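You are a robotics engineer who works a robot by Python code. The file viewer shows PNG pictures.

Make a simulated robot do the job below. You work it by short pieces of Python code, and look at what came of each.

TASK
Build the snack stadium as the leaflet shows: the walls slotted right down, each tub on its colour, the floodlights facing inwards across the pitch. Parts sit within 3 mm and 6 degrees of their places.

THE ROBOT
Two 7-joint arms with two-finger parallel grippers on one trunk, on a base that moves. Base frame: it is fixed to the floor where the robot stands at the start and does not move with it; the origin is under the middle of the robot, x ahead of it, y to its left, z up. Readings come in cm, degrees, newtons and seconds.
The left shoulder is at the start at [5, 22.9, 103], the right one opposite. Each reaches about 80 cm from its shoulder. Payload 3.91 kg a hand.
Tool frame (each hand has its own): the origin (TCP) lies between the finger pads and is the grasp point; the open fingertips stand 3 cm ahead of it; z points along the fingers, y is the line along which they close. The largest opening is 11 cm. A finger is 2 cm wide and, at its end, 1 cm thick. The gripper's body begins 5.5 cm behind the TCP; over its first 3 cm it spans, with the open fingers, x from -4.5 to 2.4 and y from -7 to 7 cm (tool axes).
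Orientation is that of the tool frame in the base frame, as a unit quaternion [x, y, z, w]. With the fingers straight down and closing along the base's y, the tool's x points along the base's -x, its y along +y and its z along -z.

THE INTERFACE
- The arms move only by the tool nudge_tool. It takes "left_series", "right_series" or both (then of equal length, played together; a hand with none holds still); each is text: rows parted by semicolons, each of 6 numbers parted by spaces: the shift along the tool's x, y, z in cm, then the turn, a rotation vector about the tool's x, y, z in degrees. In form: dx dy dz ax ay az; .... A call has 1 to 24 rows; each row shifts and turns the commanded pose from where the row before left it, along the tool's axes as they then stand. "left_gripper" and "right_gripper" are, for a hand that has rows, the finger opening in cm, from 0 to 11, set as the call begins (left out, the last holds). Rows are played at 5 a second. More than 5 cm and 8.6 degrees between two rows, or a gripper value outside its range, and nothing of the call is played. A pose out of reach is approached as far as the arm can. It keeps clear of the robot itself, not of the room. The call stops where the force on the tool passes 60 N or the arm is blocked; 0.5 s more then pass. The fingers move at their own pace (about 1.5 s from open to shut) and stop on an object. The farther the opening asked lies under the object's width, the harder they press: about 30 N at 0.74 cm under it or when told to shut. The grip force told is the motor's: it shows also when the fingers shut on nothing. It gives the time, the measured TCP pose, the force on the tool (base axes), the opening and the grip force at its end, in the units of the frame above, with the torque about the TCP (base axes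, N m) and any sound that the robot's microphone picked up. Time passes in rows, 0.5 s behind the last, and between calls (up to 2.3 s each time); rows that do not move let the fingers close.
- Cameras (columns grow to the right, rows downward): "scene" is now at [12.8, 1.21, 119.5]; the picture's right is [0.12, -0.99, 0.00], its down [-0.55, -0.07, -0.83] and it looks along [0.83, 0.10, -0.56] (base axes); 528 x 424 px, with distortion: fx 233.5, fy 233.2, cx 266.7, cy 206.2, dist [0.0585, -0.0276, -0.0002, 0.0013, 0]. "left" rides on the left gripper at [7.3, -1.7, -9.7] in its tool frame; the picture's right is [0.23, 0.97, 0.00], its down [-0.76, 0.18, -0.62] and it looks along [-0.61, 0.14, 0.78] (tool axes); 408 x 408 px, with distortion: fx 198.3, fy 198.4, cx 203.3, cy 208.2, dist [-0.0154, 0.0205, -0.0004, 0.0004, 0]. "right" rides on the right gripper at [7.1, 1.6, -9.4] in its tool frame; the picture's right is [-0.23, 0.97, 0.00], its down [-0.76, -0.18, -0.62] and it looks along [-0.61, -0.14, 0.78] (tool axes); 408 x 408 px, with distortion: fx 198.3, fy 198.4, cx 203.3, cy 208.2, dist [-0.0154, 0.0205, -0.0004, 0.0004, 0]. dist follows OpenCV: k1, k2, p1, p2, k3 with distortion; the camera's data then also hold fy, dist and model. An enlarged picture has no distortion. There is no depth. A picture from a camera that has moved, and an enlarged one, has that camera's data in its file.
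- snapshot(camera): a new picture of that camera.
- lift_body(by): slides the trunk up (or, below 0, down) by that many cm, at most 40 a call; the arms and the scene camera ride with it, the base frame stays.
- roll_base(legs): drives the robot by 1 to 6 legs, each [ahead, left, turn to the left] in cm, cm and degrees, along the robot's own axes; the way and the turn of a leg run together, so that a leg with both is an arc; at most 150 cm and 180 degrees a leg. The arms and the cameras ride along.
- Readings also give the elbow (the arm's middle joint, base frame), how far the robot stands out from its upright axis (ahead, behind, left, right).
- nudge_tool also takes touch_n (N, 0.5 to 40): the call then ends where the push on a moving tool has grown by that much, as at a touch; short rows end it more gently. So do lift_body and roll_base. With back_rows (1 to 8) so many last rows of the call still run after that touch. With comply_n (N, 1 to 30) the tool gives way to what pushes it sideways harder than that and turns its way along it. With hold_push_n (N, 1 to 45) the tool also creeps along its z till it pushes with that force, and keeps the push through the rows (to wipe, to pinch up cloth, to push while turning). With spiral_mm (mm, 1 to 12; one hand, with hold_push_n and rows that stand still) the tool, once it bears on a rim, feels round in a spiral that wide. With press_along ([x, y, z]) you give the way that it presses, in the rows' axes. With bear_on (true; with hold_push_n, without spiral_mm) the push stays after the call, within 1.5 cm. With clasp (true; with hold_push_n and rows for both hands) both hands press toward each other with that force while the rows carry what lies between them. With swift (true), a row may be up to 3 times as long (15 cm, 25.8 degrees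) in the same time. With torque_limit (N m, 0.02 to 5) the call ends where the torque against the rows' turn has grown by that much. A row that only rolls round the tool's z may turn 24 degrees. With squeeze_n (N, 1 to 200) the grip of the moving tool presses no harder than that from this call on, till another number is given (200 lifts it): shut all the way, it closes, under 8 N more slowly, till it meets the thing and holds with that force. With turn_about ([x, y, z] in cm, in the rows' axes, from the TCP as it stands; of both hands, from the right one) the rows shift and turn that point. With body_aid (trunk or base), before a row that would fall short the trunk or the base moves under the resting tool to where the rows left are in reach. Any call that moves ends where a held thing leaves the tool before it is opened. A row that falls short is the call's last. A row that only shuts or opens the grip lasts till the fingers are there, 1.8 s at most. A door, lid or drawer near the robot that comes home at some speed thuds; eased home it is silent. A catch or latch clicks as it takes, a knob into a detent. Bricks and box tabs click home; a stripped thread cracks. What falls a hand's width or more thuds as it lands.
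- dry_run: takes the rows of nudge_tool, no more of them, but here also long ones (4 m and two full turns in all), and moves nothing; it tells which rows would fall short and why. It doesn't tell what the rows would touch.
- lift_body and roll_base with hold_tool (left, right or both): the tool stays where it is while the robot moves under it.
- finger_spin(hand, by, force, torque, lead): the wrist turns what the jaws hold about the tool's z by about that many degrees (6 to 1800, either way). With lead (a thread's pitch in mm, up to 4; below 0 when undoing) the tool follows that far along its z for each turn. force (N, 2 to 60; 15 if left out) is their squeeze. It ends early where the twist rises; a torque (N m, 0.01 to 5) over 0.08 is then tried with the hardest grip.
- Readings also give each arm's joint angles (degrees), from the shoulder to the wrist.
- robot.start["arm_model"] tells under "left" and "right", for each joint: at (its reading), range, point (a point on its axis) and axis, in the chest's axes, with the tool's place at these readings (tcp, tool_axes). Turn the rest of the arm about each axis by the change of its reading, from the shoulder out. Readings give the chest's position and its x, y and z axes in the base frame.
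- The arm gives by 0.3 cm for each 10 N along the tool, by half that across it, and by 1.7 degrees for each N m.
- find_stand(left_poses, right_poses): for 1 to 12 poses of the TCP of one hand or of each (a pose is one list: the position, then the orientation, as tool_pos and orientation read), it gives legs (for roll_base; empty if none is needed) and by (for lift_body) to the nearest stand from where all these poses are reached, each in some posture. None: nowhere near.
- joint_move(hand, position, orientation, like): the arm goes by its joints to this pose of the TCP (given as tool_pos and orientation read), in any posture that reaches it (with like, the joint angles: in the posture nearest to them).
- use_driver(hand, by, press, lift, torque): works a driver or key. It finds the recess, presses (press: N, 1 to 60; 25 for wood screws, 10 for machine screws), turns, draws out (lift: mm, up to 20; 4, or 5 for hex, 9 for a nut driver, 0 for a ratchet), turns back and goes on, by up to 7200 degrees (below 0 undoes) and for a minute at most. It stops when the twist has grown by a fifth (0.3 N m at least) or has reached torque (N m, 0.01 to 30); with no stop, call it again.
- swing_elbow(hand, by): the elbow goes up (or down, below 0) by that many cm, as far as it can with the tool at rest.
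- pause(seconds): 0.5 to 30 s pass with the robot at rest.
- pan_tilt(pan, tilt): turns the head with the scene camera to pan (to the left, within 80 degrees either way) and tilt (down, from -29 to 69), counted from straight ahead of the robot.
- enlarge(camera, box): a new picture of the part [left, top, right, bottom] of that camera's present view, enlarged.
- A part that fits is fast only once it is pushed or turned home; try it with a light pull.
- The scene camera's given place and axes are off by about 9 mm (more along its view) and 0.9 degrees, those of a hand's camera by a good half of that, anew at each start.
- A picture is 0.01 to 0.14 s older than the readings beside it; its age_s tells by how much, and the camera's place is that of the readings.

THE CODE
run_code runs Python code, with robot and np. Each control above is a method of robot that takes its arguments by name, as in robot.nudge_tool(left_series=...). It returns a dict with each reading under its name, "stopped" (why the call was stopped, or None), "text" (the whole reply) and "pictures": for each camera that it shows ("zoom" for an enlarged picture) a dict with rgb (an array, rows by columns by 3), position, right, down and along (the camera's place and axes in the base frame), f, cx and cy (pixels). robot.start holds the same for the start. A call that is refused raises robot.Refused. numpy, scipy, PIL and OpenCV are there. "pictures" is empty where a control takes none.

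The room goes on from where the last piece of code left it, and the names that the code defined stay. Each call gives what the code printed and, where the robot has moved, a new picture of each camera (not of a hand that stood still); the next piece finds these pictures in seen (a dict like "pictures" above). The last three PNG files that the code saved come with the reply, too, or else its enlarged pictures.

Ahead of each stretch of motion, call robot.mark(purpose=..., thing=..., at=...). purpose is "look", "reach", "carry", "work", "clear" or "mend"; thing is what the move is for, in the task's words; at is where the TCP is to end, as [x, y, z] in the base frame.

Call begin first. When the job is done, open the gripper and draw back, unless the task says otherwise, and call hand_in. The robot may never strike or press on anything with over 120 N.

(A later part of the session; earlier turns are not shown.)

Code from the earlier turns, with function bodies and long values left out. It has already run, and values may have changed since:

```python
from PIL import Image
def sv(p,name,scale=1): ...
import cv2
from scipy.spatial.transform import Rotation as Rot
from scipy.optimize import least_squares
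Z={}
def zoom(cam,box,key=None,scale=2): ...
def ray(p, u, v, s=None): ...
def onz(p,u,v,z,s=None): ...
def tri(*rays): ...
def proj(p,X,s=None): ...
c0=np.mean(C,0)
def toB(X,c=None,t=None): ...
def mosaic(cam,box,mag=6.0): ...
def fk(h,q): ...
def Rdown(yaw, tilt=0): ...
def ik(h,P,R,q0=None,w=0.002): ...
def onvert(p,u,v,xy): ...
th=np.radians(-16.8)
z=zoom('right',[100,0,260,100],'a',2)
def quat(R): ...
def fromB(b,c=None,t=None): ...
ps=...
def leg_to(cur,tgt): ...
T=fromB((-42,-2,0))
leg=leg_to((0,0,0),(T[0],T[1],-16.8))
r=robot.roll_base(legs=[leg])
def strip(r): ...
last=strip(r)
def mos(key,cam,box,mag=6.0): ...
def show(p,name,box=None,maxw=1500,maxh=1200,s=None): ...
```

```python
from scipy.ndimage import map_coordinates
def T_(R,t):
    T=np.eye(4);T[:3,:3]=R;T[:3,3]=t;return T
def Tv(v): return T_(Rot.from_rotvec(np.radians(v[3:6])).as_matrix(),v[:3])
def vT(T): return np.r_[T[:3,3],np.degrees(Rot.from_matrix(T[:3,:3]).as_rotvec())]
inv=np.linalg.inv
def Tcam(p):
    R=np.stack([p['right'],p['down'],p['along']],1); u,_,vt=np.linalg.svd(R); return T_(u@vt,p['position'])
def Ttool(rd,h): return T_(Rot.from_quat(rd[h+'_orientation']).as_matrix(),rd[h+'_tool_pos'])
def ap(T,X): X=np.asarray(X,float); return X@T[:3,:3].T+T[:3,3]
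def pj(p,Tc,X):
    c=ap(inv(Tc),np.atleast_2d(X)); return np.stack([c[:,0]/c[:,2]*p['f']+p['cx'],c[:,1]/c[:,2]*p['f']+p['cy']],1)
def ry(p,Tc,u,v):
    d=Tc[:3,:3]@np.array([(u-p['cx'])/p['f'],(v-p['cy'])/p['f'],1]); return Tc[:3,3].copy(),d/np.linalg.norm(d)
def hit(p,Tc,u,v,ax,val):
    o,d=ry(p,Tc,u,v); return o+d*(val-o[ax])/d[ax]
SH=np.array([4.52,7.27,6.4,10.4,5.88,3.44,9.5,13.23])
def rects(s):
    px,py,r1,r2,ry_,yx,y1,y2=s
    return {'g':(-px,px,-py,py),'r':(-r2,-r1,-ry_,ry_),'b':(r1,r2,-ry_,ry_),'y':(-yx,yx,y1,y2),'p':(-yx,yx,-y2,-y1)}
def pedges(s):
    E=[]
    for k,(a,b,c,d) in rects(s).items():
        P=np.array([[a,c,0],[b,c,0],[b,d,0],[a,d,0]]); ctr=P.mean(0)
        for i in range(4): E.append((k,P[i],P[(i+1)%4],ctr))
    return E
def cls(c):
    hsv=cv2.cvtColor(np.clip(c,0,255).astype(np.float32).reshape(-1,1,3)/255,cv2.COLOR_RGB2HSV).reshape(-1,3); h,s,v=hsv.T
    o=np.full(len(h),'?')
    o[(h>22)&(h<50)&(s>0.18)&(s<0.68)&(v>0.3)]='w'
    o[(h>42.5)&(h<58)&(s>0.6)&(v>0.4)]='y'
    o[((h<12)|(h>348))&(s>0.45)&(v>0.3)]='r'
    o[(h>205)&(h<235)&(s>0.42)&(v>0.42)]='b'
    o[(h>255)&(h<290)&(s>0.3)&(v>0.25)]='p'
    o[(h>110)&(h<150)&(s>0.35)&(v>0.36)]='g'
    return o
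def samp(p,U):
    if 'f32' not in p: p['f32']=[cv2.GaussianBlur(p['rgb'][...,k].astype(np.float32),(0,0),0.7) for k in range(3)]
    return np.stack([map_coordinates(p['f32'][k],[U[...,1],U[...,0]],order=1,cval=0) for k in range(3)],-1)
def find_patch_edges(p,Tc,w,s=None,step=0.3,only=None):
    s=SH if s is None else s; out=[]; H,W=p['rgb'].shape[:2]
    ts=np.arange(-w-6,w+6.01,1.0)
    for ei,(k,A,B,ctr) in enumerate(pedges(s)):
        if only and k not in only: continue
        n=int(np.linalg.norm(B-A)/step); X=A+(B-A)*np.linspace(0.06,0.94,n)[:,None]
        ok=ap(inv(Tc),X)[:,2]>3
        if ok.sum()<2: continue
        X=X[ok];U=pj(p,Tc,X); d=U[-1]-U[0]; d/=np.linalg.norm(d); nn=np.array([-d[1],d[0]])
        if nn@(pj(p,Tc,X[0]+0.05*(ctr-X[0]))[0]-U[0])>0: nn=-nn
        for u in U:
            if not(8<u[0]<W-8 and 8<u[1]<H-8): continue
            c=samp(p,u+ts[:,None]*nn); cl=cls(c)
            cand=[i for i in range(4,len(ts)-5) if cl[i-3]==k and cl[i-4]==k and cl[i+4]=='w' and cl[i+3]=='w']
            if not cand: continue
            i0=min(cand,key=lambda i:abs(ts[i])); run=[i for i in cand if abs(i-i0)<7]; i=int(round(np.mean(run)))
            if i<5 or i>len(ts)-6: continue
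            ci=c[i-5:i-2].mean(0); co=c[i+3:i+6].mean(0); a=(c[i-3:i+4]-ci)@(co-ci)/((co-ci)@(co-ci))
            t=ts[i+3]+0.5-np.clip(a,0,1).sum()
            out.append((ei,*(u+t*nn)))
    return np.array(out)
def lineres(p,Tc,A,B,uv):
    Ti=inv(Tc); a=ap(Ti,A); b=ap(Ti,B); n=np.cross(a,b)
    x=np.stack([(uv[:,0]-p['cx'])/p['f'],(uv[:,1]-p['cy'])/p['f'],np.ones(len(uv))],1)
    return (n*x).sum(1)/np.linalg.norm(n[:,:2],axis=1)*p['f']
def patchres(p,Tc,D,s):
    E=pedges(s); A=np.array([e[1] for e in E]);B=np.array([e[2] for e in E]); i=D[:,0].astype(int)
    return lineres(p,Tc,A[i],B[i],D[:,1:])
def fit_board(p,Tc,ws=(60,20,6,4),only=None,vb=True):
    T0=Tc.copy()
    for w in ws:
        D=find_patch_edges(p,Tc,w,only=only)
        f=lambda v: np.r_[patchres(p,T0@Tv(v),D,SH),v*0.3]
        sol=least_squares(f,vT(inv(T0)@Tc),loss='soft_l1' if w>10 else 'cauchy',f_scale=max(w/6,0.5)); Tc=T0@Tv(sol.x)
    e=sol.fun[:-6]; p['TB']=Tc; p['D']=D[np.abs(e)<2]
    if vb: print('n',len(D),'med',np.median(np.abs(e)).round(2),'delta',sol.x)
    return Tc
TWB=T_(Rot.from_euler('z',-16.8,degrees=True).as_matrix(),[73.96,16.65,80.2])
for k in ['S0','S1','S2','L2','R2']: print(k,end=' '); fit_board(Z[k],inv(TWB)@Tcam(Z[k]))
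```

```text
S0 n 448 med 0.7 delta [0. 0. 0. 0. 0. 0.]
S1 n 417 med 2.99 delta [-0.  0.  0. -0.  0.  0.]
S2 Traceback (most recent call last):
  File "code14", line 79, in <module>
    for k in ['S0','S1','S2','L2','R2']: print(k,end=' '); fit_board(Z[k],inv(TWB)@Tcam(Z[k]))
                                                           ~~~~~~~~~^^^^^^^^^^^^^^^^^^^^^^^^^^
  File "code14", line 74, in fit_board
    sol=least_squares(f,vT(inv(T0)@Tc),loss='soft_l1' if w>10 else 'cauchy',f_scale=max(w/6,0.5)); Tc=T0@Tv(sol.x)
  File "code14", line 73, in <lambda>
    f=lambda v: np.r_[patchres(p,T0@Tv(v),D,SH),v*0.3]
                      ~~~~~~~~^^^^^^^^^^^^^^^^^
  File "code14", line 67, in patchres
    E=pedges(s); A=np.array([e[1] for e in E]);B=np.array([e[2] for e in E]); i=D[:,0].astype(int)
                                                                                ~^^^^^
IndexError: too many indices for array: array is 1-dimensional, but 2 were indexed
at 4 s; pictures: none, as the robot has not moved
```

```python
def fit_board(p,Tc,ws=(60,20,6,4),only=None,vb=True):
    T0=Tc.copy()
    for w in ws:
        D=find_patch_edges(p,Tc,w,only=only)
        f=lambda v: np.r_[patchres(p,Tc@Tv(v),D,SH),v*0.3]
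        sol=least_squares(f,np.zeros(6),loss='soft_l1' if w>10 else 'cauchy',f_scale=max(w/6,0.5)); Tc=Tc@Tv(sol.x)
    e=sol.fun[:-6]; p['TB']=Tc; p['D']=D[np.abs(e)<2]
    if vb: print('n',len(D),'med',np.median(np.abs(e)).round(2),'delta',vT(inv(T0)@Tc))
    return Tc
for k in ['S0','S1','S2','L2','R2']:
    p=Z[k]; print(k,p['position'],p['along'],p['rgb'].shape,pj(p,inv(TWB)@Tcam(p),[0,0,0]))
    try: fit_board(p,inv(TWB)@Tcam(p))
    except Exception as e: print('ERR',e)
```

```text
S0 [ 12.8    1.21 119.5 ] [ 0.826  0.101 -0.555] (825, 1964, 3) [[900.695 449.208]]
n 449 med 0.41 delta [ 0.005  0.64   0.81   0.485 -0.02   0.063]
S1 [ 11.21   0.57 116.56] [ 0.614  0.042 -0.788] (869, 2005, 3) [[1017.373  558.623]]
n 444 med 0.54 delta [-0.084  0.495  0.852  0.468  0.023  0.201]
S2 [ 44.86  23.61 116.56] [ 0.598 -0.142 -0.789] (1355, 3029, 3) [[1593.758  840.168]]
n 452 med 0.57 delta [ 0.622  0.977  0.728  0.785 -0.153  0.137]
L2 [ 73.85  38.61 115.83] [ 0.621 -0.045 -0.782] (1517, 2439, 3) [[316.955 379.288]]
n 343 med 1.21 delta [-1.217 -1.093 -1.212 -0.941  1.087 -0.206]
R2 [ 62.62   7.33 115.03] [ 0.537 -0.315 -0.782] (1517, 2143, 3) [[1458.462  542.69 ]]
n 470 med 1.59 delta [-0.825 -0.581 -2.517 -0.644 -1.074 -0.043]
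at 4 s; pictures: none, as the robot has not moved
```

```python
def joint_shape(keys):
    global SH
    for it in range(2):
        def f(x):
            s=SH+x[:8]
            return np.concatenate([patchres(Z[k],Z[k]['TB']@Tv(x[8+6*i:14+6*i]),Z[k]['D'],s) for i,k in enumerate(keys)]+[[1e4*(x[7]+x[3])]])
        sol=least_squares(f,np.zeros(8+6*len(keys)),loss='soft_l1',f_scale=0.5)
        SH=SH+sol.x[:8]
        print(SH,np.median(np.abs(sol.fun)))
        for i,k in enumerate(keys): fit_board(Z[k],Z[k]['TB']@Tv(sol.x[8+6*i:14+6*i]),ws=(8,4))
joint_shape(['S0','S1','S2','L2','R2'])
for k in ['S2','L2','R2']:
    p=Z[k]; e=patchres(p,p['TB'],p['D'],SH); print(k,[ (int(i),round(e[p['D'][:,0]==i].mean(),2)) for i in np.unique(p['D'][:,0])])
for k in ['S0','S1','S2','L2','R2']: print(k,vT(Tcam(Z[k])@inv(Z[k]['TB'])))
```

```text
[ 4.484  7.367  6.415 10.352  5.894  3.443  9.398 13.278] 0.13031397388370983
n 442 med 0.14 delta [ 0.    -0.003 -0.028 -0.005  0.003 -0.003]
n 442 med 0.13 delta [ 0.015  0.012 -0.027 -0.002 -0.008  0.   ]
n 451 med 0.14 delta [-0.009  0.035 -0.009  0.036  0.011 -0.014]
n 349 med 0.23 delta [-0.007  0.06   0.007  0.064  0.004  0.042]
n 482 med 0.29 delta [ 0.062  0.242  0.071  0.306 -0.048 -0.153]
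[ 4.495  7.381  6.412 10.338  5.903  3.445  9.366 13.292] 0.08223696437769518
n 446 med 0.1 delta [ 0.005 -0.009 -0.009 -0.007 -0.004 -0.004]
n 446 med 0.09 delta [-0.001  0.005 -0.004  0.002  0.    -0.   ]
n 455 med 0.08 delta [ 0.003 -0.01  -0.003 -0.011 -0.004  0.001]
n 351 med 0.13 delta [-0.004  0.009 -0.01   0.002  0.01   0.01 ]
n 486 med 0.09 delta [ 0.001 -0.011 -0.009 -0.02  -0.003  0.002]
S2 [(0, np.float64(-0.01)), (2, np.float64(-0.04)), (3, np.float64(-0.84)), (4, np.float64(0.05)), (5, np.float64(-0.02)), (6, np.float64(0.01)), (7, np.float64(0.11)), (8, np.float64(0.03)), (9, np.float64(-0.05)), (10, np.float64(-0.01)), (11, np.float64(-0.03)), (12, np.float64(-0.01)), (13, np.float64(0.01)), (14, np.float64(-0.0)), (15, np.float64(0.09)), (16, np.float64(0.06)), (17, np.float64(-0.03)), (18, np.float64(0.15)), (19, np.float64(0.11))]
L2 [(0, np.float64(-0.0)), (2, np.float64(0.02)), (5, np.float64(-0.06)), (6, np.float64(0.08)), (8, np.float64(0.05)), (9, np.float64(-0.03)), (10, np.float64(0.04)), (11, np.float64(-0.11)), (12, np.float64(0.26)), (13, np.float64(0.1)), (14, np.float64(0.18)), (15, np.float64(0.2))]
R2 [(0, np.float64(-0.03)), (2, np.float64(0.17)), (4, np.float64(-0.0)), (5, np.float64(0.09)), (6, np.float64(-0.12)), (7, np.float64(0.12)), (8, np.float64(0.04)), (9, np.float64(0.01)), (10, np.float64(0.02)), (11, np.float64(-0.03)), (12, np.float64(0.09)), (13, np.float64(0.14)), (14, np.float64(-0.04)), (15, np.float64(0.01)), (16, np.float64(0.11)), (17, np.float64(-0.06)), (18, np.float64(0.06)), (19, np.float64(0.04))]
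S0 [ 73.481  16.603  80.549  -0.335   0.248 -16.942]
S1 [ 73.681  16.713  80.534  -0.349   0.246 -16.806]
S2 [ 74.055  17.149  80.797  -0.211   0.398 -16.821]
L2 [ 74.729  17.259  80.019  -0.111  -0.312 -17.342]
R2 [ 75.91   17.24   78.722   0.191  -0.8   -16.573]
at 4 s; pictures: none, as the robot has not moved
```

```python
_fpe=find_patch_edges
def find_patch_edges(p,Tc,w,s=None,step=0.3,only=None):
    D=_fpe(p,Tc,w,s,step,only)
    return D[(D[:,0]!=1)&(D[:,0]!=3)] if len(D) else D
keys=['S0','S1','S2','L2','R2']
for k in keys: fit_board(Z[k],Z[k]['TB'],ws=(5,),vb=False)
def f(x):
    s=SH+x[:8]; out=[]
    for i,k in enumerate(keys):
        p=dict(Z[k]); p['f']=p['f']*(1+x[8+'SLR'.index(k[0])]/100)
        out.append(patchres(p,p['TB']@Tv(x[11+6*i:17+6*i]),p['D'],s))
    return np.concatenate(out+[[1e4*(x[7]+x[3]),x[0]]])
sol=least_squares(f,np.zeros(11+6*len(keys)),loss='soft_l1',f_scale=0.5)
print(SH+sol.x[:8],sol.x[8:11],np.median(np.abs(sol.fun)))
J=sol.jac; print(np.sqrt(np.diag(inv(J.T@J)))[8:11]*0.15)
for k,h in (('L2','left'),('R2','right')): print(k,vT(inv(Ttool(Z[k]['rd'],h))@Tcam(Z[k])), (inv(Ttool(Z[k]['rd'],h))@Tcam(Z[k]))[:3,:3])
show(Z['L2'],'a',(250,840,800,1400),s=2.2); show(Z['L2'],'b',(1520,1040,2000,1517),s=2.5)
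show(Z['S2'],'c',(120,0,920,140),s=2)
```

```text
[ 4.495  7.381  6.413 10.339  5.903  3.444  9.364 13.291] [-0.179  0.173  0.17 ] 0.06749333779575503
[0.074 0.066 0.057]
L2 [  7.273  -1.598  -9.74  -32.498 -25.775  73.797] [[ 0.227 -0.762 -0.607]
 [ 0.974  0.177  0.142]
 [-0.    -0.623  0.782]]
R2 [  7.121   1.63   -9.315 -27.334 -34.628  98.775] [[-0.228 -0.761 -0.607]
 [ 0.974 -0.178 -0.143]
 [ 0.001 -0.624  0.782]]
a origin 250 840 scale 2.2
b origin 1520 1040 scale 2.5
c origin 120 0 scale 2
at 4 s; pictures: a.png, b.png, c.png
```

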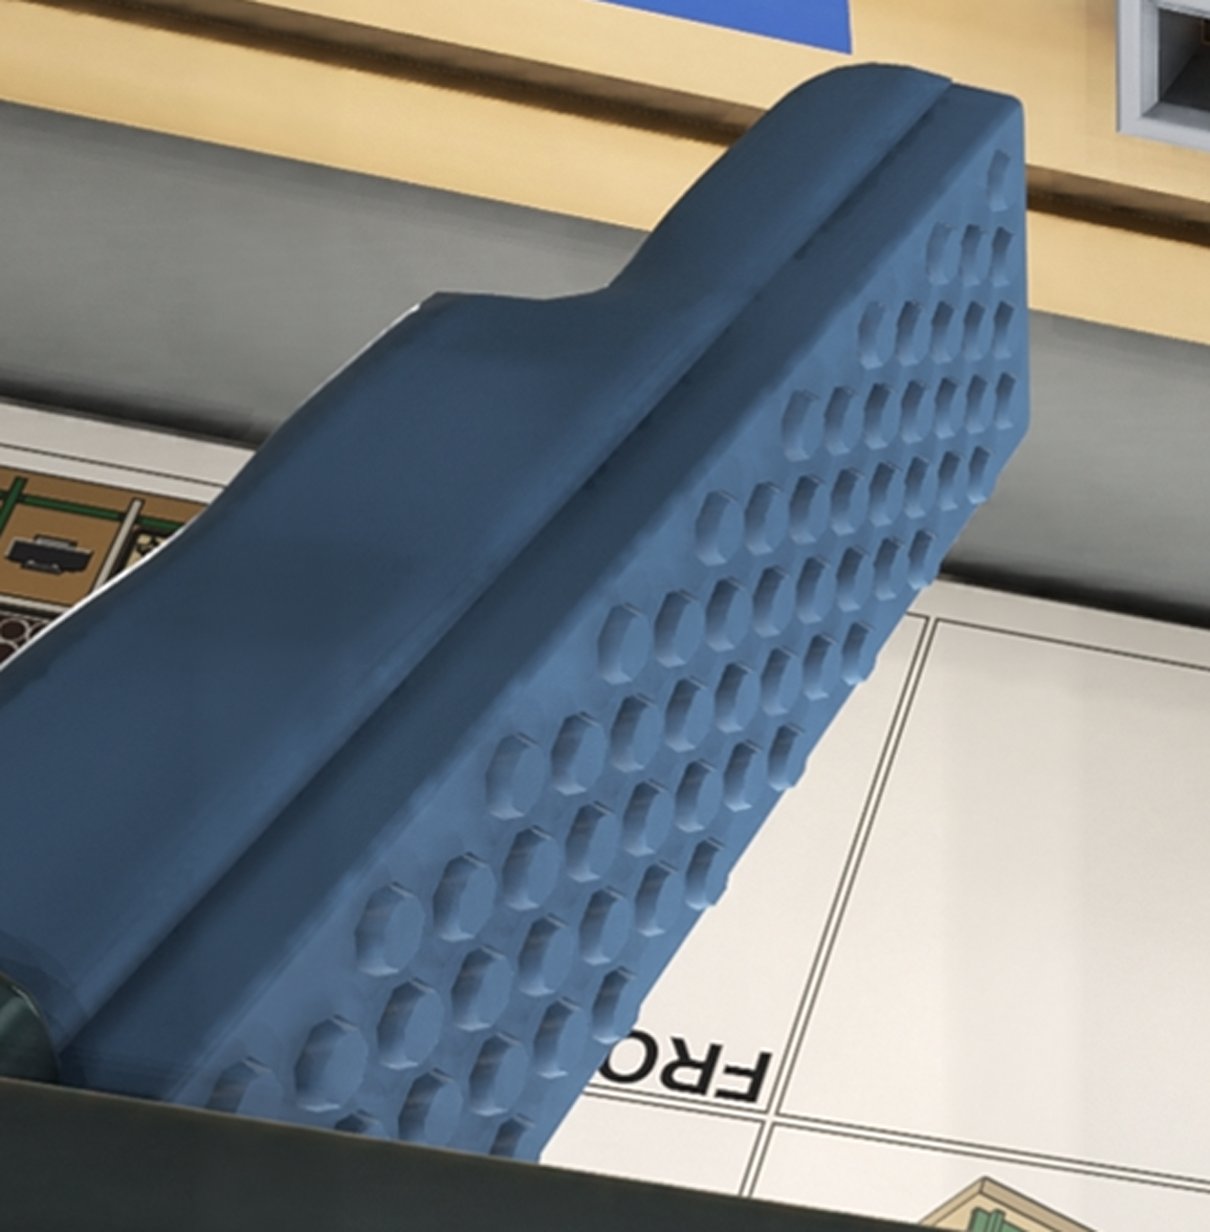

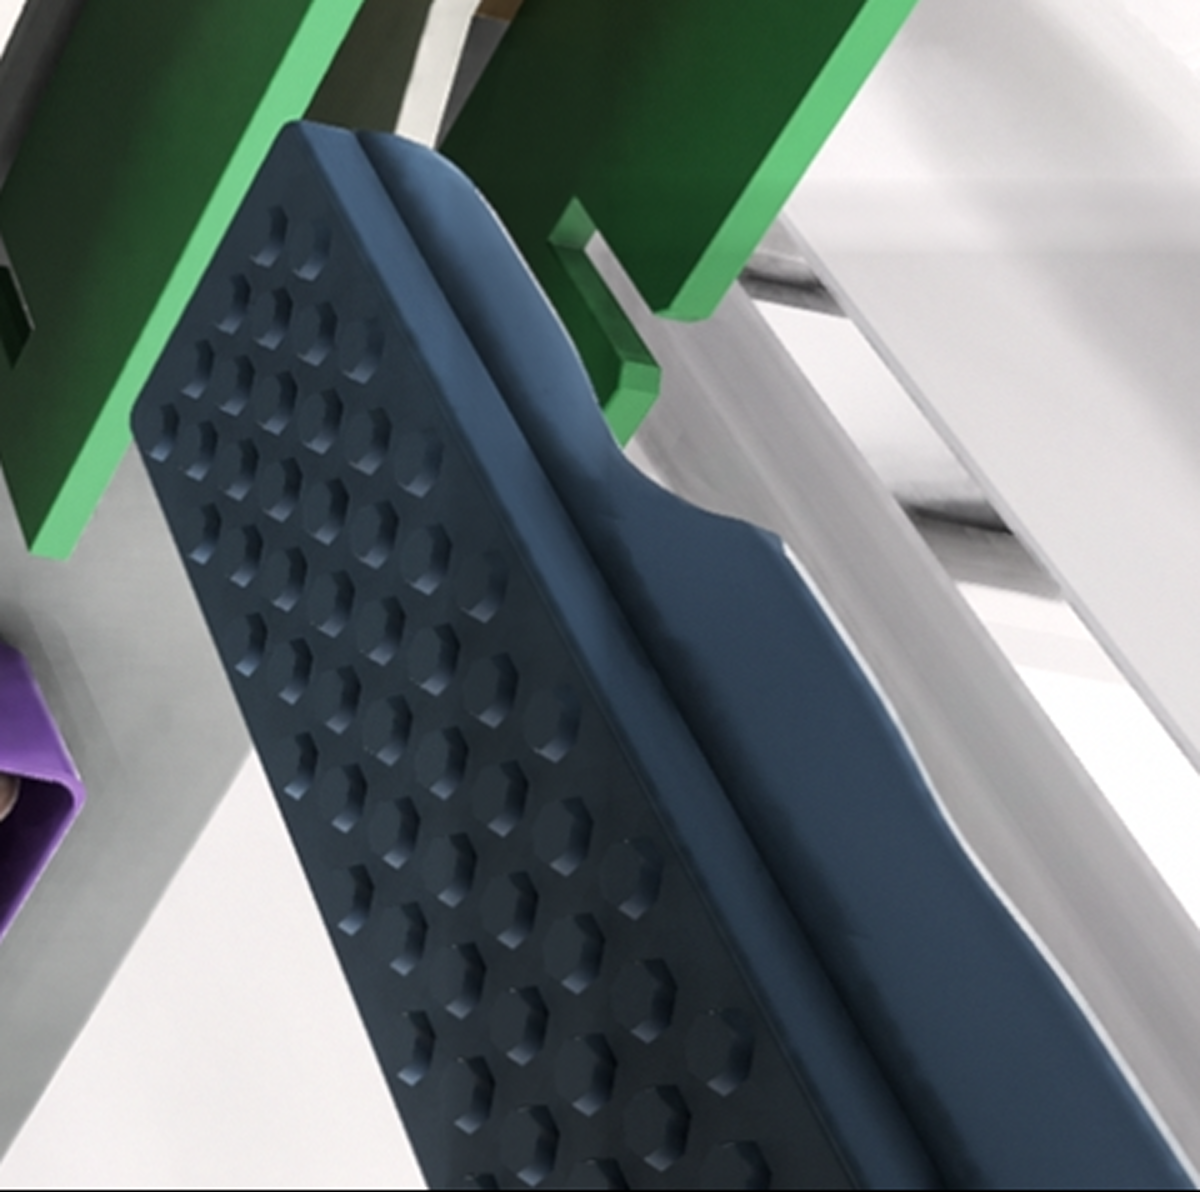

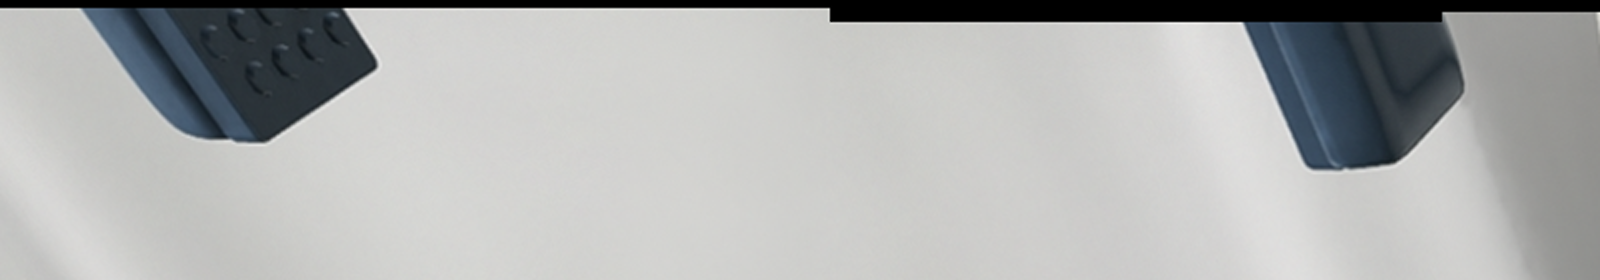

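```python
def cv(o,s): return lambda u,v:(o[0]+(u+.5)/s-.5,o[1]+(v+.5)/s-.5)
a=cv((250,840),2.2); b=cv((1520,1040),2.5)
TN={'left':inv(Ttool(Z['L2']['rd'],'left'))@Tcam(Z['L2']),'right':inv(Ttool(Z['R2']['rd'],'right'))@Tcam(Z['R2'])}
p=Z['L2']
for uv in [(1024,99),(1030,425),(540,1160),(160,1095)]: print(hit(p,TN['left'],*a(*uv),1,-5.55))
for uv in [(292,117),(128,420),(425,1185),(850,1185)]: print(hit(p,TN['left'],*b(*uv),1,5.55))
print('outline')
for uv in [(950,80),(830,70),(690,180),(610,287),(435,293),(255,448),(190,528),(0,668)]: print(hit(p,TN['left'],*a(*uv),0,0.8))
show(Z['R2'],'a',(1360,850,1900,1350),s=2.2); show(Z['R2'],'b',(200,1050,680,1517),s=2.5)
```

```text
[ 1.419 -5.55   2.124]
[-0.315 -5.55   2.062]
[-0.332 -5.55  -3.187]
[ 1.498 -5.55  -4.741]
[0.636 5.55  3.526]
[-1.425  5.55   3.572]
[-1.419  5.55  -1.773]
[ 0.613  5.55  -3.337]
outline
[ 0.8   -6.351  3.415]
[ 0.8   -6.883  3.244]
[ 0.8   -6.988  1.839]
[ 0.8   -6.883  0.77 ]
[ 0.8   -7.448  0.45 ]
[ 0.8   -7.464 -0.88 ]
[ 0.8   -7.393 -1.444]
[ 0.8   -7.481 -2.389]
a origin 1360 850 scale 2.2
b origin 200 1050 scale 2.5
at 4 s; pictures: a.png, b.png
```

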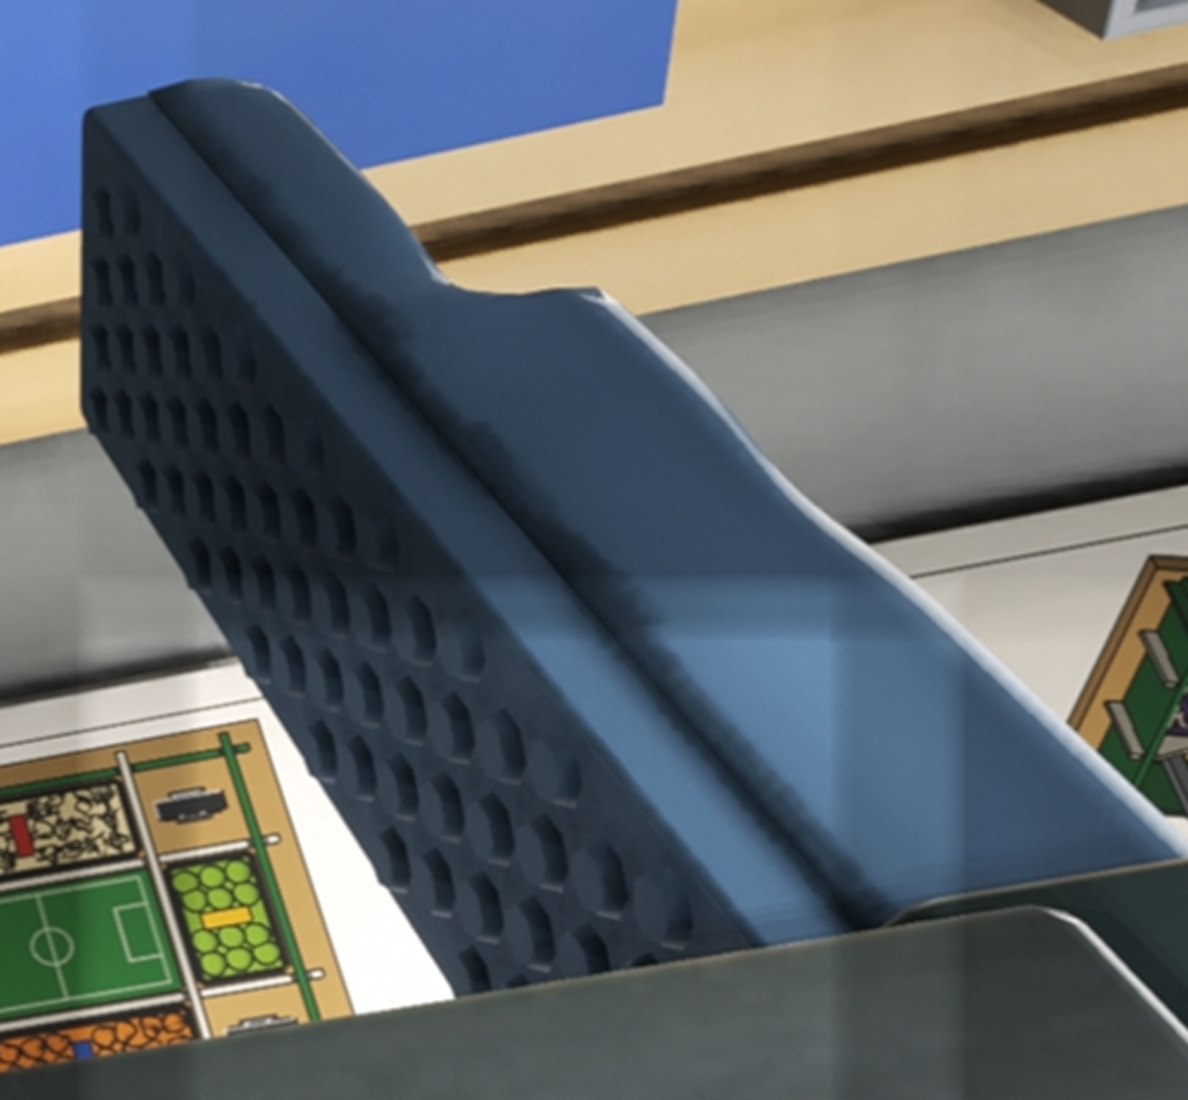

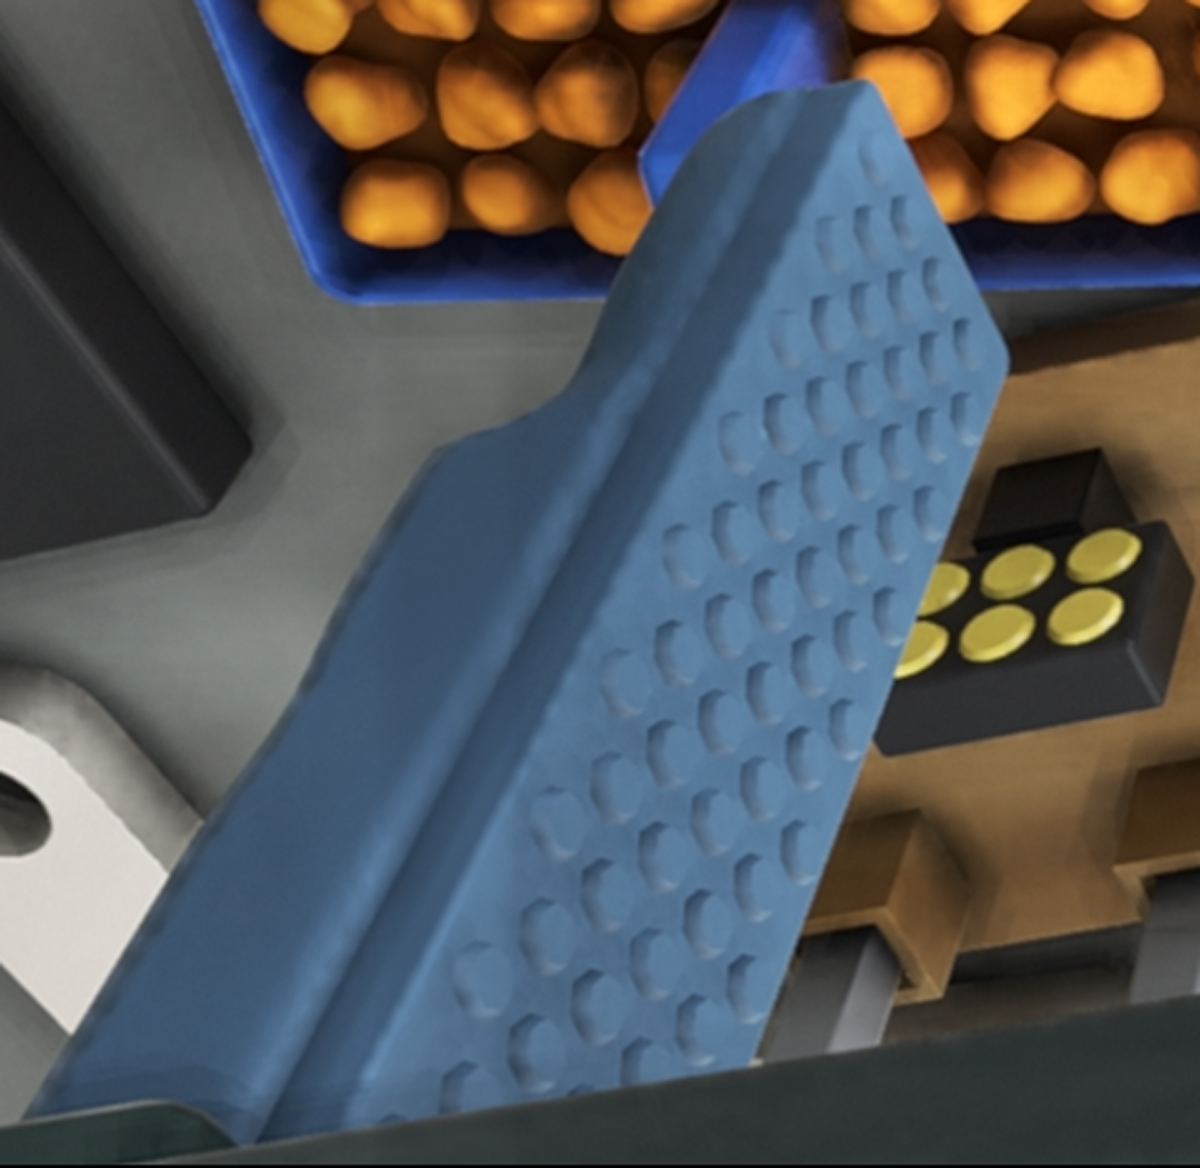

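```python
a2=cv((1360,850),2.2); b2=cv((200,1050),2.5)
FO={'left':dict(k='L2',c=[((1,-1),a(1024,99)),((-1,-1),a(1030,425)),((1,1),b(292,117)),((-1,1),b(128,420))],
               l=[((-1,-1),a(538,1160)),((1,-1),a(160,1095)),((-1,1),b(425,1185)),((1,1),b(850,1185))]),
    'right':dict(k='R2',c=[((1,1),a2(83,110)),((-1,1),a2(80,410)),((1,-1),b2(873,77)),((-1,-1),b2(1012,360))],
               l=[((-1,1),a2(455,992)),((1,1),a2(765,942)),((-1,-1),b2(752,1065)),((1,-1),b2(345,1120))])}
def finger_res(h,TC,w,g,zt=3.0):
    o=FO[h]; p=Z[o['k']]; r=[]
    for (sx,sy),uv in o['c']: r+=list(pj(p,TC,[sx*w,sy*g,zt])[0]-uv)
    for (sx,sy),uv in o['l']: r+=[0.5*lineres(p,TC,np.array([[sx*w,sy*g,3.]]),np.array([[sx*w,sy*g,-3.]]),np.array([uv]))[0]]
    return np.array(r)
TC={}
for h in ('left','right'):
    p=Z[FO[h]['k']]; Tt=Tcam(p)@inv(TN[h])
    def f(x):
        T=TN[h]@Tv(x[:6]); W=Tt@T@inv(p['TB'])
        return np.r_[finger_res(h,T,0.95+x[6],5.55),W[:2,2]*1500]
    s=least_squares(f,np.zeros(7)); TC[h]=TN[h]@Tv(s.x[:6]); print(h,s.x,s.fun.round(1),TC[h][:3,3]); print(vT(Tt@TC[h]@inv(p['TB'])))
```

```text
left [ 0.203  0.112  0.043  0.311  0.452 -0.422  0.013] [-0.3 -1.2 -0.3  0.9 -1.5  0.9 -0.1 -0.2 -0.9  1.5  0.8  1.7  0.1  0.9] [ 7.208 -1.375 -9.776]
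[ 74.895  17.535  80.013  -0.034  -0.003 -16.729]
right [-0.4    0.581 -1.555  0.717 -0.532 -0.018  0.014] [ 0.8 -1.8  1.3  0.5 -0.3 -0.1  0.2 -0.3 -0.  -3.  -0.7  0.6  0.3 -1.1] [  7.714   1.361 -10.893]
[ 74.787  17.08   80.113   0.041   0.017 -16.895]
at 4 s; pictures: none, as the robot has not moved
```

```python
def ortho(p,Tc,O,eu,ev,ur,vr,res=0.02):
    us=np.arange(ur[0],ur[1],res); vs=np.arange(vr[0],vr[1],res); U,V=np.meshgrid(us,vs)
    X=np.array(O,float)+U[...,None]*np.array(eu,float)+V[...,None]*np.array(ev,float)
    uv=pj(p,Tc,X.reshape(-1,3)).reshape(U.shape+(2,)).astype(np.float32)
    return cv2.remap(p['rgb'],uv[...,0],uv[...,1],cv2.INTER_CUBIC),us,vs
def topview(p,Tc,z,xr,yr,res=0.025):
    # picture: up = +x, left = +y
    im,us,vs=ortho(p,Tc,[0,0,z],[0,-1,0],[-1,0,0],(-yr[1],-yr[0]),(-xr[1],-xr[0]),res); return im
def grid(im,u0,v0,res,su,sv_,step=1.0,col=(255,0,255)):
    im=im.copy(); H,W=im.shape[:2]
    for k in np.arange(np.ceil(min(u0,u0+su*W*res)/step)*step,max(u0,u0+su*W*res),step):
        x=int(round((k-u0)*su/res)); cv2.line(im,(x,0),(x,10),col,1); cv2.line(im,(x,H-10),(x,H),col,1); cv2.putText(im,'%g'%round(k,2),(x+2,22),0,0.42,col,1)
    for k in np.arange(np.ceil(min(v0,v0+sv_*H*res)/step)*step,max(v0,v0+sv_*H*res),step):
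        y=int(round((k-v0)*sv_/res)); cv2.line(im,(0,y),(10,y),col,1); cv2.line(im,(W-10,y),(W,y),col,1); cv2.putText(im,'%g'%round(k,2),(12,y+4),0,0.42,col,1)
    return im
def tv(p,z,xr,yr,res=0.025,Tc=None,step=1.0): return grid(topview(p,p['TB'] if Tc is None else Tc,z,xr,yr,res),yr[1],xr[1],res,-1,-1,step)
def save(im,n): Image.fromarray(im).save(n+'.png')
save(tv(Z['R2'],0,(-15,15),(-19,19)),'a'); save(tv(Z['S2'],0,(-15,15),(-19,19)),'b')
for k in ['S2','L2','R2']: print(k,Z[k]['TB'][:3,3])
def prof(p,O,eu,ev,ur,vr,res=0.01,Tc=None):
    im,us,vs=ortho(p,p['TB'] if Tc is None else Tc,O,eu,ev,ur,vr,res); g=im.astype(float).mean(0).mean(1)
    d=np.gradient(cv2.GaussianBlur(g[None],(0,0),1.0)[0]); 
    pk=[i for i in range(2,len(d)-2) if abs(d[i])>=abs(d[i-1]) and abs(d[i])>abs(d[i+1]) and abs(d[i])>1.2]
    return [(round(float(us[i]),2),round(float(d[i]),1)) for i in pk]
for k,yy in (('R2',(-15,-13.5)),('L2',(13.5,15)),('S2',(13.5,15))):
    print(k,prof(Z[k],[0,0,0],[1,0,0],[0,1,0],(-14.5,14.5),yy))
for k in ('R2','L2','S2'):
  for xx in ((-2,2),(4.9,5.1),(-5.0,-4.8)):
    print(k,xx,prof(Z[k],[0,0,0],[0,1,0],[1,0,0],(-18,-14),xx),prof(Z[k],[0,0,0],[0,1,0],[1,0,0],(14,18),xx))
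```

```text
S2 [-30.035  -2.433  35.566]
L2 [-6.995 20.084 35.866]
R2 [ -9.417 -13.11   36.5  ]
R2 [(-14.07, -4.3), (-13.91, -3.3), (-13.83, -1.3), (-13.79, 24.1), (-13.73, 4.1), (-12.18, -12.6), (-12.03, 1.3), (-12.0, 1.3), (-11.84, 2.3), (-11.78, -3.6), (-11.62, -2.8), (-11.57, -3.3), (-11.52, -2.3), (-11.47, 19.6), (-5.35, 2.9), (-5.29, -20.4), (-5.03, -2.5), (-4.9, 1.2), (-4.82, -2.3), (-4.75, -2.9), (-4.64, 6.1), (-4.56, 13.1), (4.54, -16.3), (4.93, -2.7), (5.14, 1.4), (5.26, 15.2), (11.43, -11.3), (11.72, -2.7), (11.89, -1.3), (12.17, 13.9), (13.76, -9.4), (13.87, 1.5)]
L2 [(-10.86, 4.4), (-10.83, 4.4), (-10.78, 4.3), (-10.75, 4.4), (-10.71, 4.5), (-10.68, 4.4), (-10.61, 4.5), (-10.58, 4.5), (-5.36, 1.5), (-5.29, -12.4), (-5.19, 1.2), (-5.11, 1.5), (-4.98, -2.2), (-4.79, -4.7), (-4.71, -4.5), (-4.67, -2.5), (-4.61, 13.8), (-4.57, 15.7), (4.54, -9.8), (4.96, -4.8), (5.16, 1.6), (5.28, 15.8), (11.38, 1.7), (11.44, -17.6), (11.77, -4.3), (12.18, 15.1), (13.77, -11.9), (13.86, 1.3)]
S2 [(-14.45, 8.1), (-14.2, 1.5), (-14.09, 2.5), (-13.92, 1.3), (-13.81, 7.2), (-12.21, -14.0), (-12.09, -2.5), (-12.04, -2.5), (-11.99, -2.5), (-11.91, -2.1), (-11.75, 3.2), (-11.61, 2.5), (-11.49, 11.7), (-5.33, -13.6), (-5.18, -3.8), (-4.77, 1.5), (-4.6, 14.3), (4.4, 1.7), (4.51, -15.9), (4.62, 1.7), (5.25, 12.2), (11.3, 2.8), (11.41, -16.7), (11.53, 1.8), (12.01, -1.2), (12.15, 12.5), (13.73, -4.7)]
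R2 (-2, 2) [(-17.76, -1.4), (-17.52, -1.7), (-17.37, -1.7), (-17.22, 13.7), (-16.32, 1.7), (-16.24, -14.8), (-16.18, 14.1)] [(14.89, -1.5), (14.96, -1.5), (15.52, -1.5), (15.57, -1.5), (15.62, -1.5), (15.69, -1.5), (15.74, -1.5), (15.82, -1.5), (15.87, -1.5), (15.95, -1.5), (16.01, -1.5), (16.07, -1.5), (16.18, -5.6), (16.24, 2.4), (16.35, -1.5), (16.47, -1.5)]
R2 (4.9, 5.1) [(-17.82, -1.4), (-17.76, -1.3), (-17.55, -1.4), (-17.39, -1.3), (-17.22, 12.4), (-16.32, 2.2), (-16.22, -14.8)] [(15.81, -2.7), (16.1, 1.6), (16.23, 14.2), (17.19, -14.9), (17.49, -15.2)]
R2 (-5.0, -4.8) [(-17.71, -1.8), (-17.49, -1.9), (-17.36, -1.7), (-17.23, 15.9), (-16.31, 2.5), (-16.2, -14.4)] []
L2 (-2, 2) [] [(16.16, 1.4), (16.22, -21.8), (16.28, 18.7), (17.17, 1.5), (17.24, -18.6), (17.34, -2.1), (17.41, 1.3), (17.65, 1.5), (17.75, 1.4)]
L2 (4.9, 5.1) [] [(16.19, -2.2), (16.27, 20.2), (17.17, 1.2), (17.25, -18.2), (17.35, -2.2), (17.42, 1.4), (17.68, 1.3), (17.79, 1.3)]
L2 (-5.0, -4.8) [] [(15.8, -1.8), (15.89, -1.9), (16.19, -1.8), (16.26, 19.8), (17.17, 1.5), (17.24, -18.3), (17.36, -6.5), (17.41, 1.7), (17.63, 1.7), (17.72, 1.6), (17.81, 1.5)]
S2 (-2, 2) [(-17.55, -1.3), (-17.28, -1.6), (-17.2, 14.7), (-16.3, 3.4), (-16.23, -14.0), (-16.17, 12.2)] [(16.12, 3.0), (16.19, -19.2), (16.26, 15.4), (17.13, 1.7), (17.2, -13.8), (17.27, 1.8)]
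S2 (4.9, 5.1) [(-17.58, -1.3), (-17.28, -1.4), (-17.21, 14.0), (-16.3, 4.6), (-16.22, -15.0), (-16.09, -5.0)] [(16.24, 16.3), (17.12, 1.8), (17.2, -12.9)]
S2 (-5.0, -4.8) [(-17.52, -1.5), (-17.27, -1.7), (-17.19, 15.1), (-16.29, 4.4), (-16.21, -16.8), (-16.03, -4.9)] [(16.22, 17.6), (17.13, 2.3), (17.19, -16.2), (17.26, 1.8), (17.44, 1.3)]
at 4 s; pictures: a.png, b.png
```

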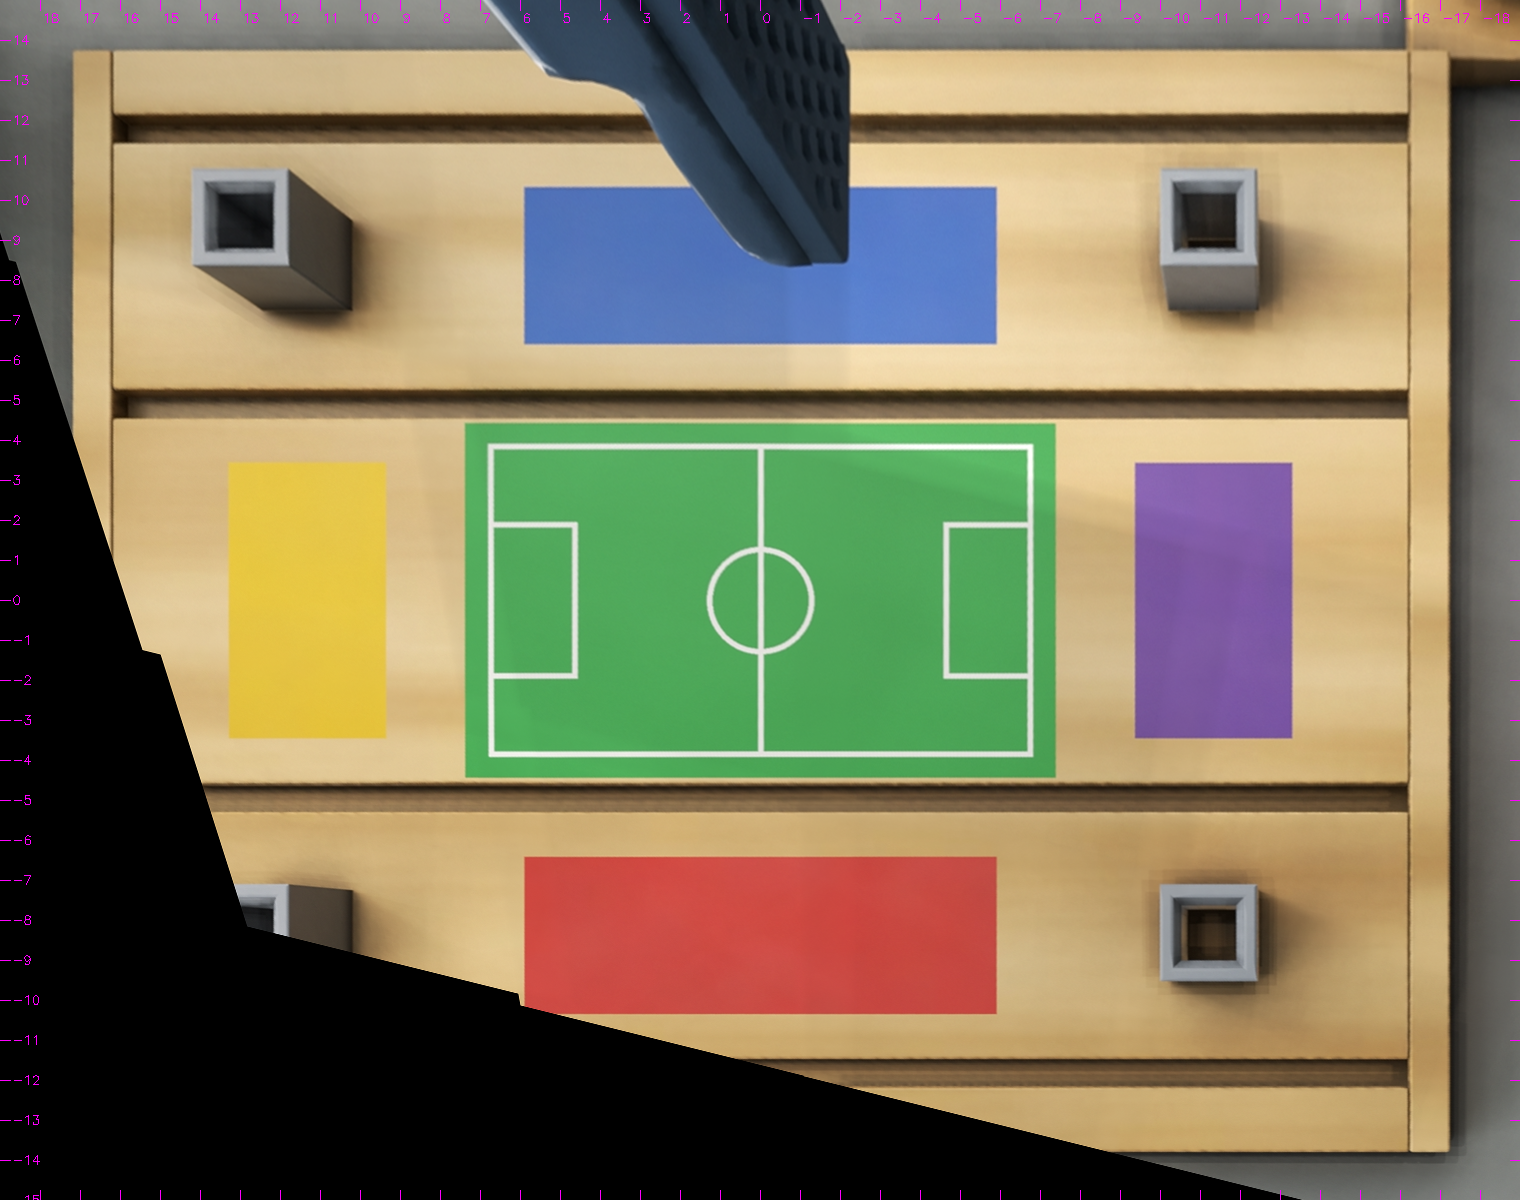

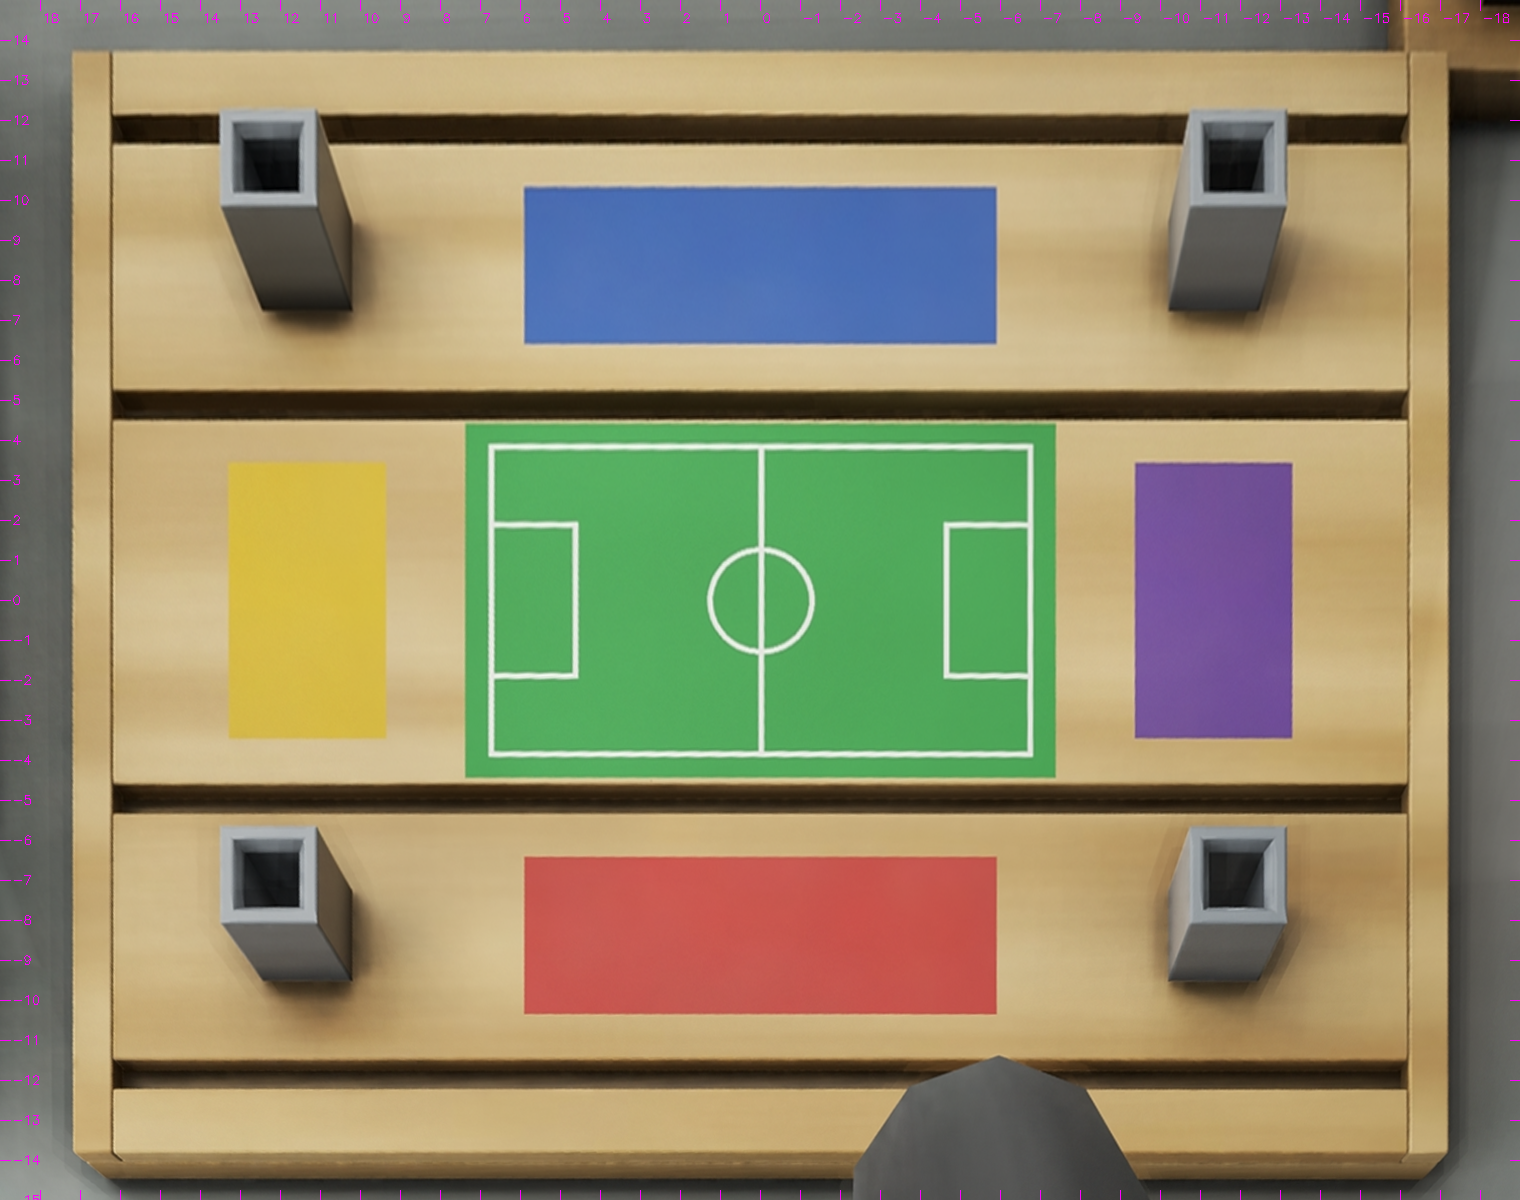

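```python
SH=np.array([4.5,7.498,6.512,10.5,5.996,3.498,9.512,13.5])
for k in keys:
    T=Z[k]['TB'].copy(); T[:3,3]*=1.016; fit_board(Z[k],T,ws=(6,4))
def t3(*obs):
    return tri(*[ry(Z[k],Z[k]['TB'],(u+.5)/s-.5,(v+.5)/s-.5) for k,s,u,v in obs])
print('w1 near',t3(('L2',.7,936,40),('S2',.6,434,597)),'far',t3(('L2',.7,771,827),('S2',.6,620,246)))
print('w2 far',t3(('L2',.7,819,893),('S2',.6,584,209)))
print('w3 far',t3(('L2',.7,881,905),('S2',.6,539,208)))
print('w4 near',t3(('L2',.7,1238,140),('S2',.6,234,590)),'far',t3(('L2',.7,955,861),('S2',.6,480,242)))
print('w5 near',t3(('L2',.7,1412,25),('S2',.6,112,637)),'far',t3(('L2',.7,996,924),('S2',.6,449,205)))
print('w6 near',t3(('L2',.7,1424,202),('S2',.6,106,582)),'far',t3(('L2',.7,1074,882),('S2',.6,395,238)))
print('w7 near',t3(('L2',.7,1511,230),('S2',.6,41,578)))
save(tv(Z['L2'],5.3,(-16,21),(19,47),res=0.028),'a')
```

```text
n 407 med 0.09 delta [ 0.006  0.01   0.031  0.008 -0.007  0.011]
n 402 med 0.07 delta [ 0.012 -0.005  0.027  0.003 -0.015  0.003]
n 412 med 0.07 delta [-0.002 -0.007  0.012 -0.008  0.002 -0.003]
n 259 med 0.09 delta [ 0.01  -0.025  0.021 -0.013 -0.026 -0.019]
n 394 med 0.07 delta [ 0.011  0.003  0.011  0.011 -0.008 -0.007]
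w1 near (array([-11.155,  21.857,   4.874]), [0.03, 0.03]) far (array([15.953, 21.986,  4.567]), [0.02, 0.02])
w2 far (array([18.647, 24.906,  5.458]), [0.01, 0.01])
w3 far (array([18.877, 28.076,  5.277]), [0.01, 0.01])
w4 near (array([-11.221,  30.942,   4.789]), [0.02, 0.02]) far (array([15.82 , 31.035,  4.658]), [0.03, 0.03])
w5 near (array([-14.235,  33.998,   5.46 ]), [0.02, 0.02]) far (array([18.663, 33.985,  5.43 ]), [0.01, 0.01])
w6 near (array([-11.176,  36.98 ,   4.816]), [0.04, 0.04]) far (array([16.089, 37.134,  4.431]), [0.21, 0.21])
w7 near (array([-11.192,  39.916,   4.916]), [0.03, 0.03])
at 4 s; pictures: a.png
```

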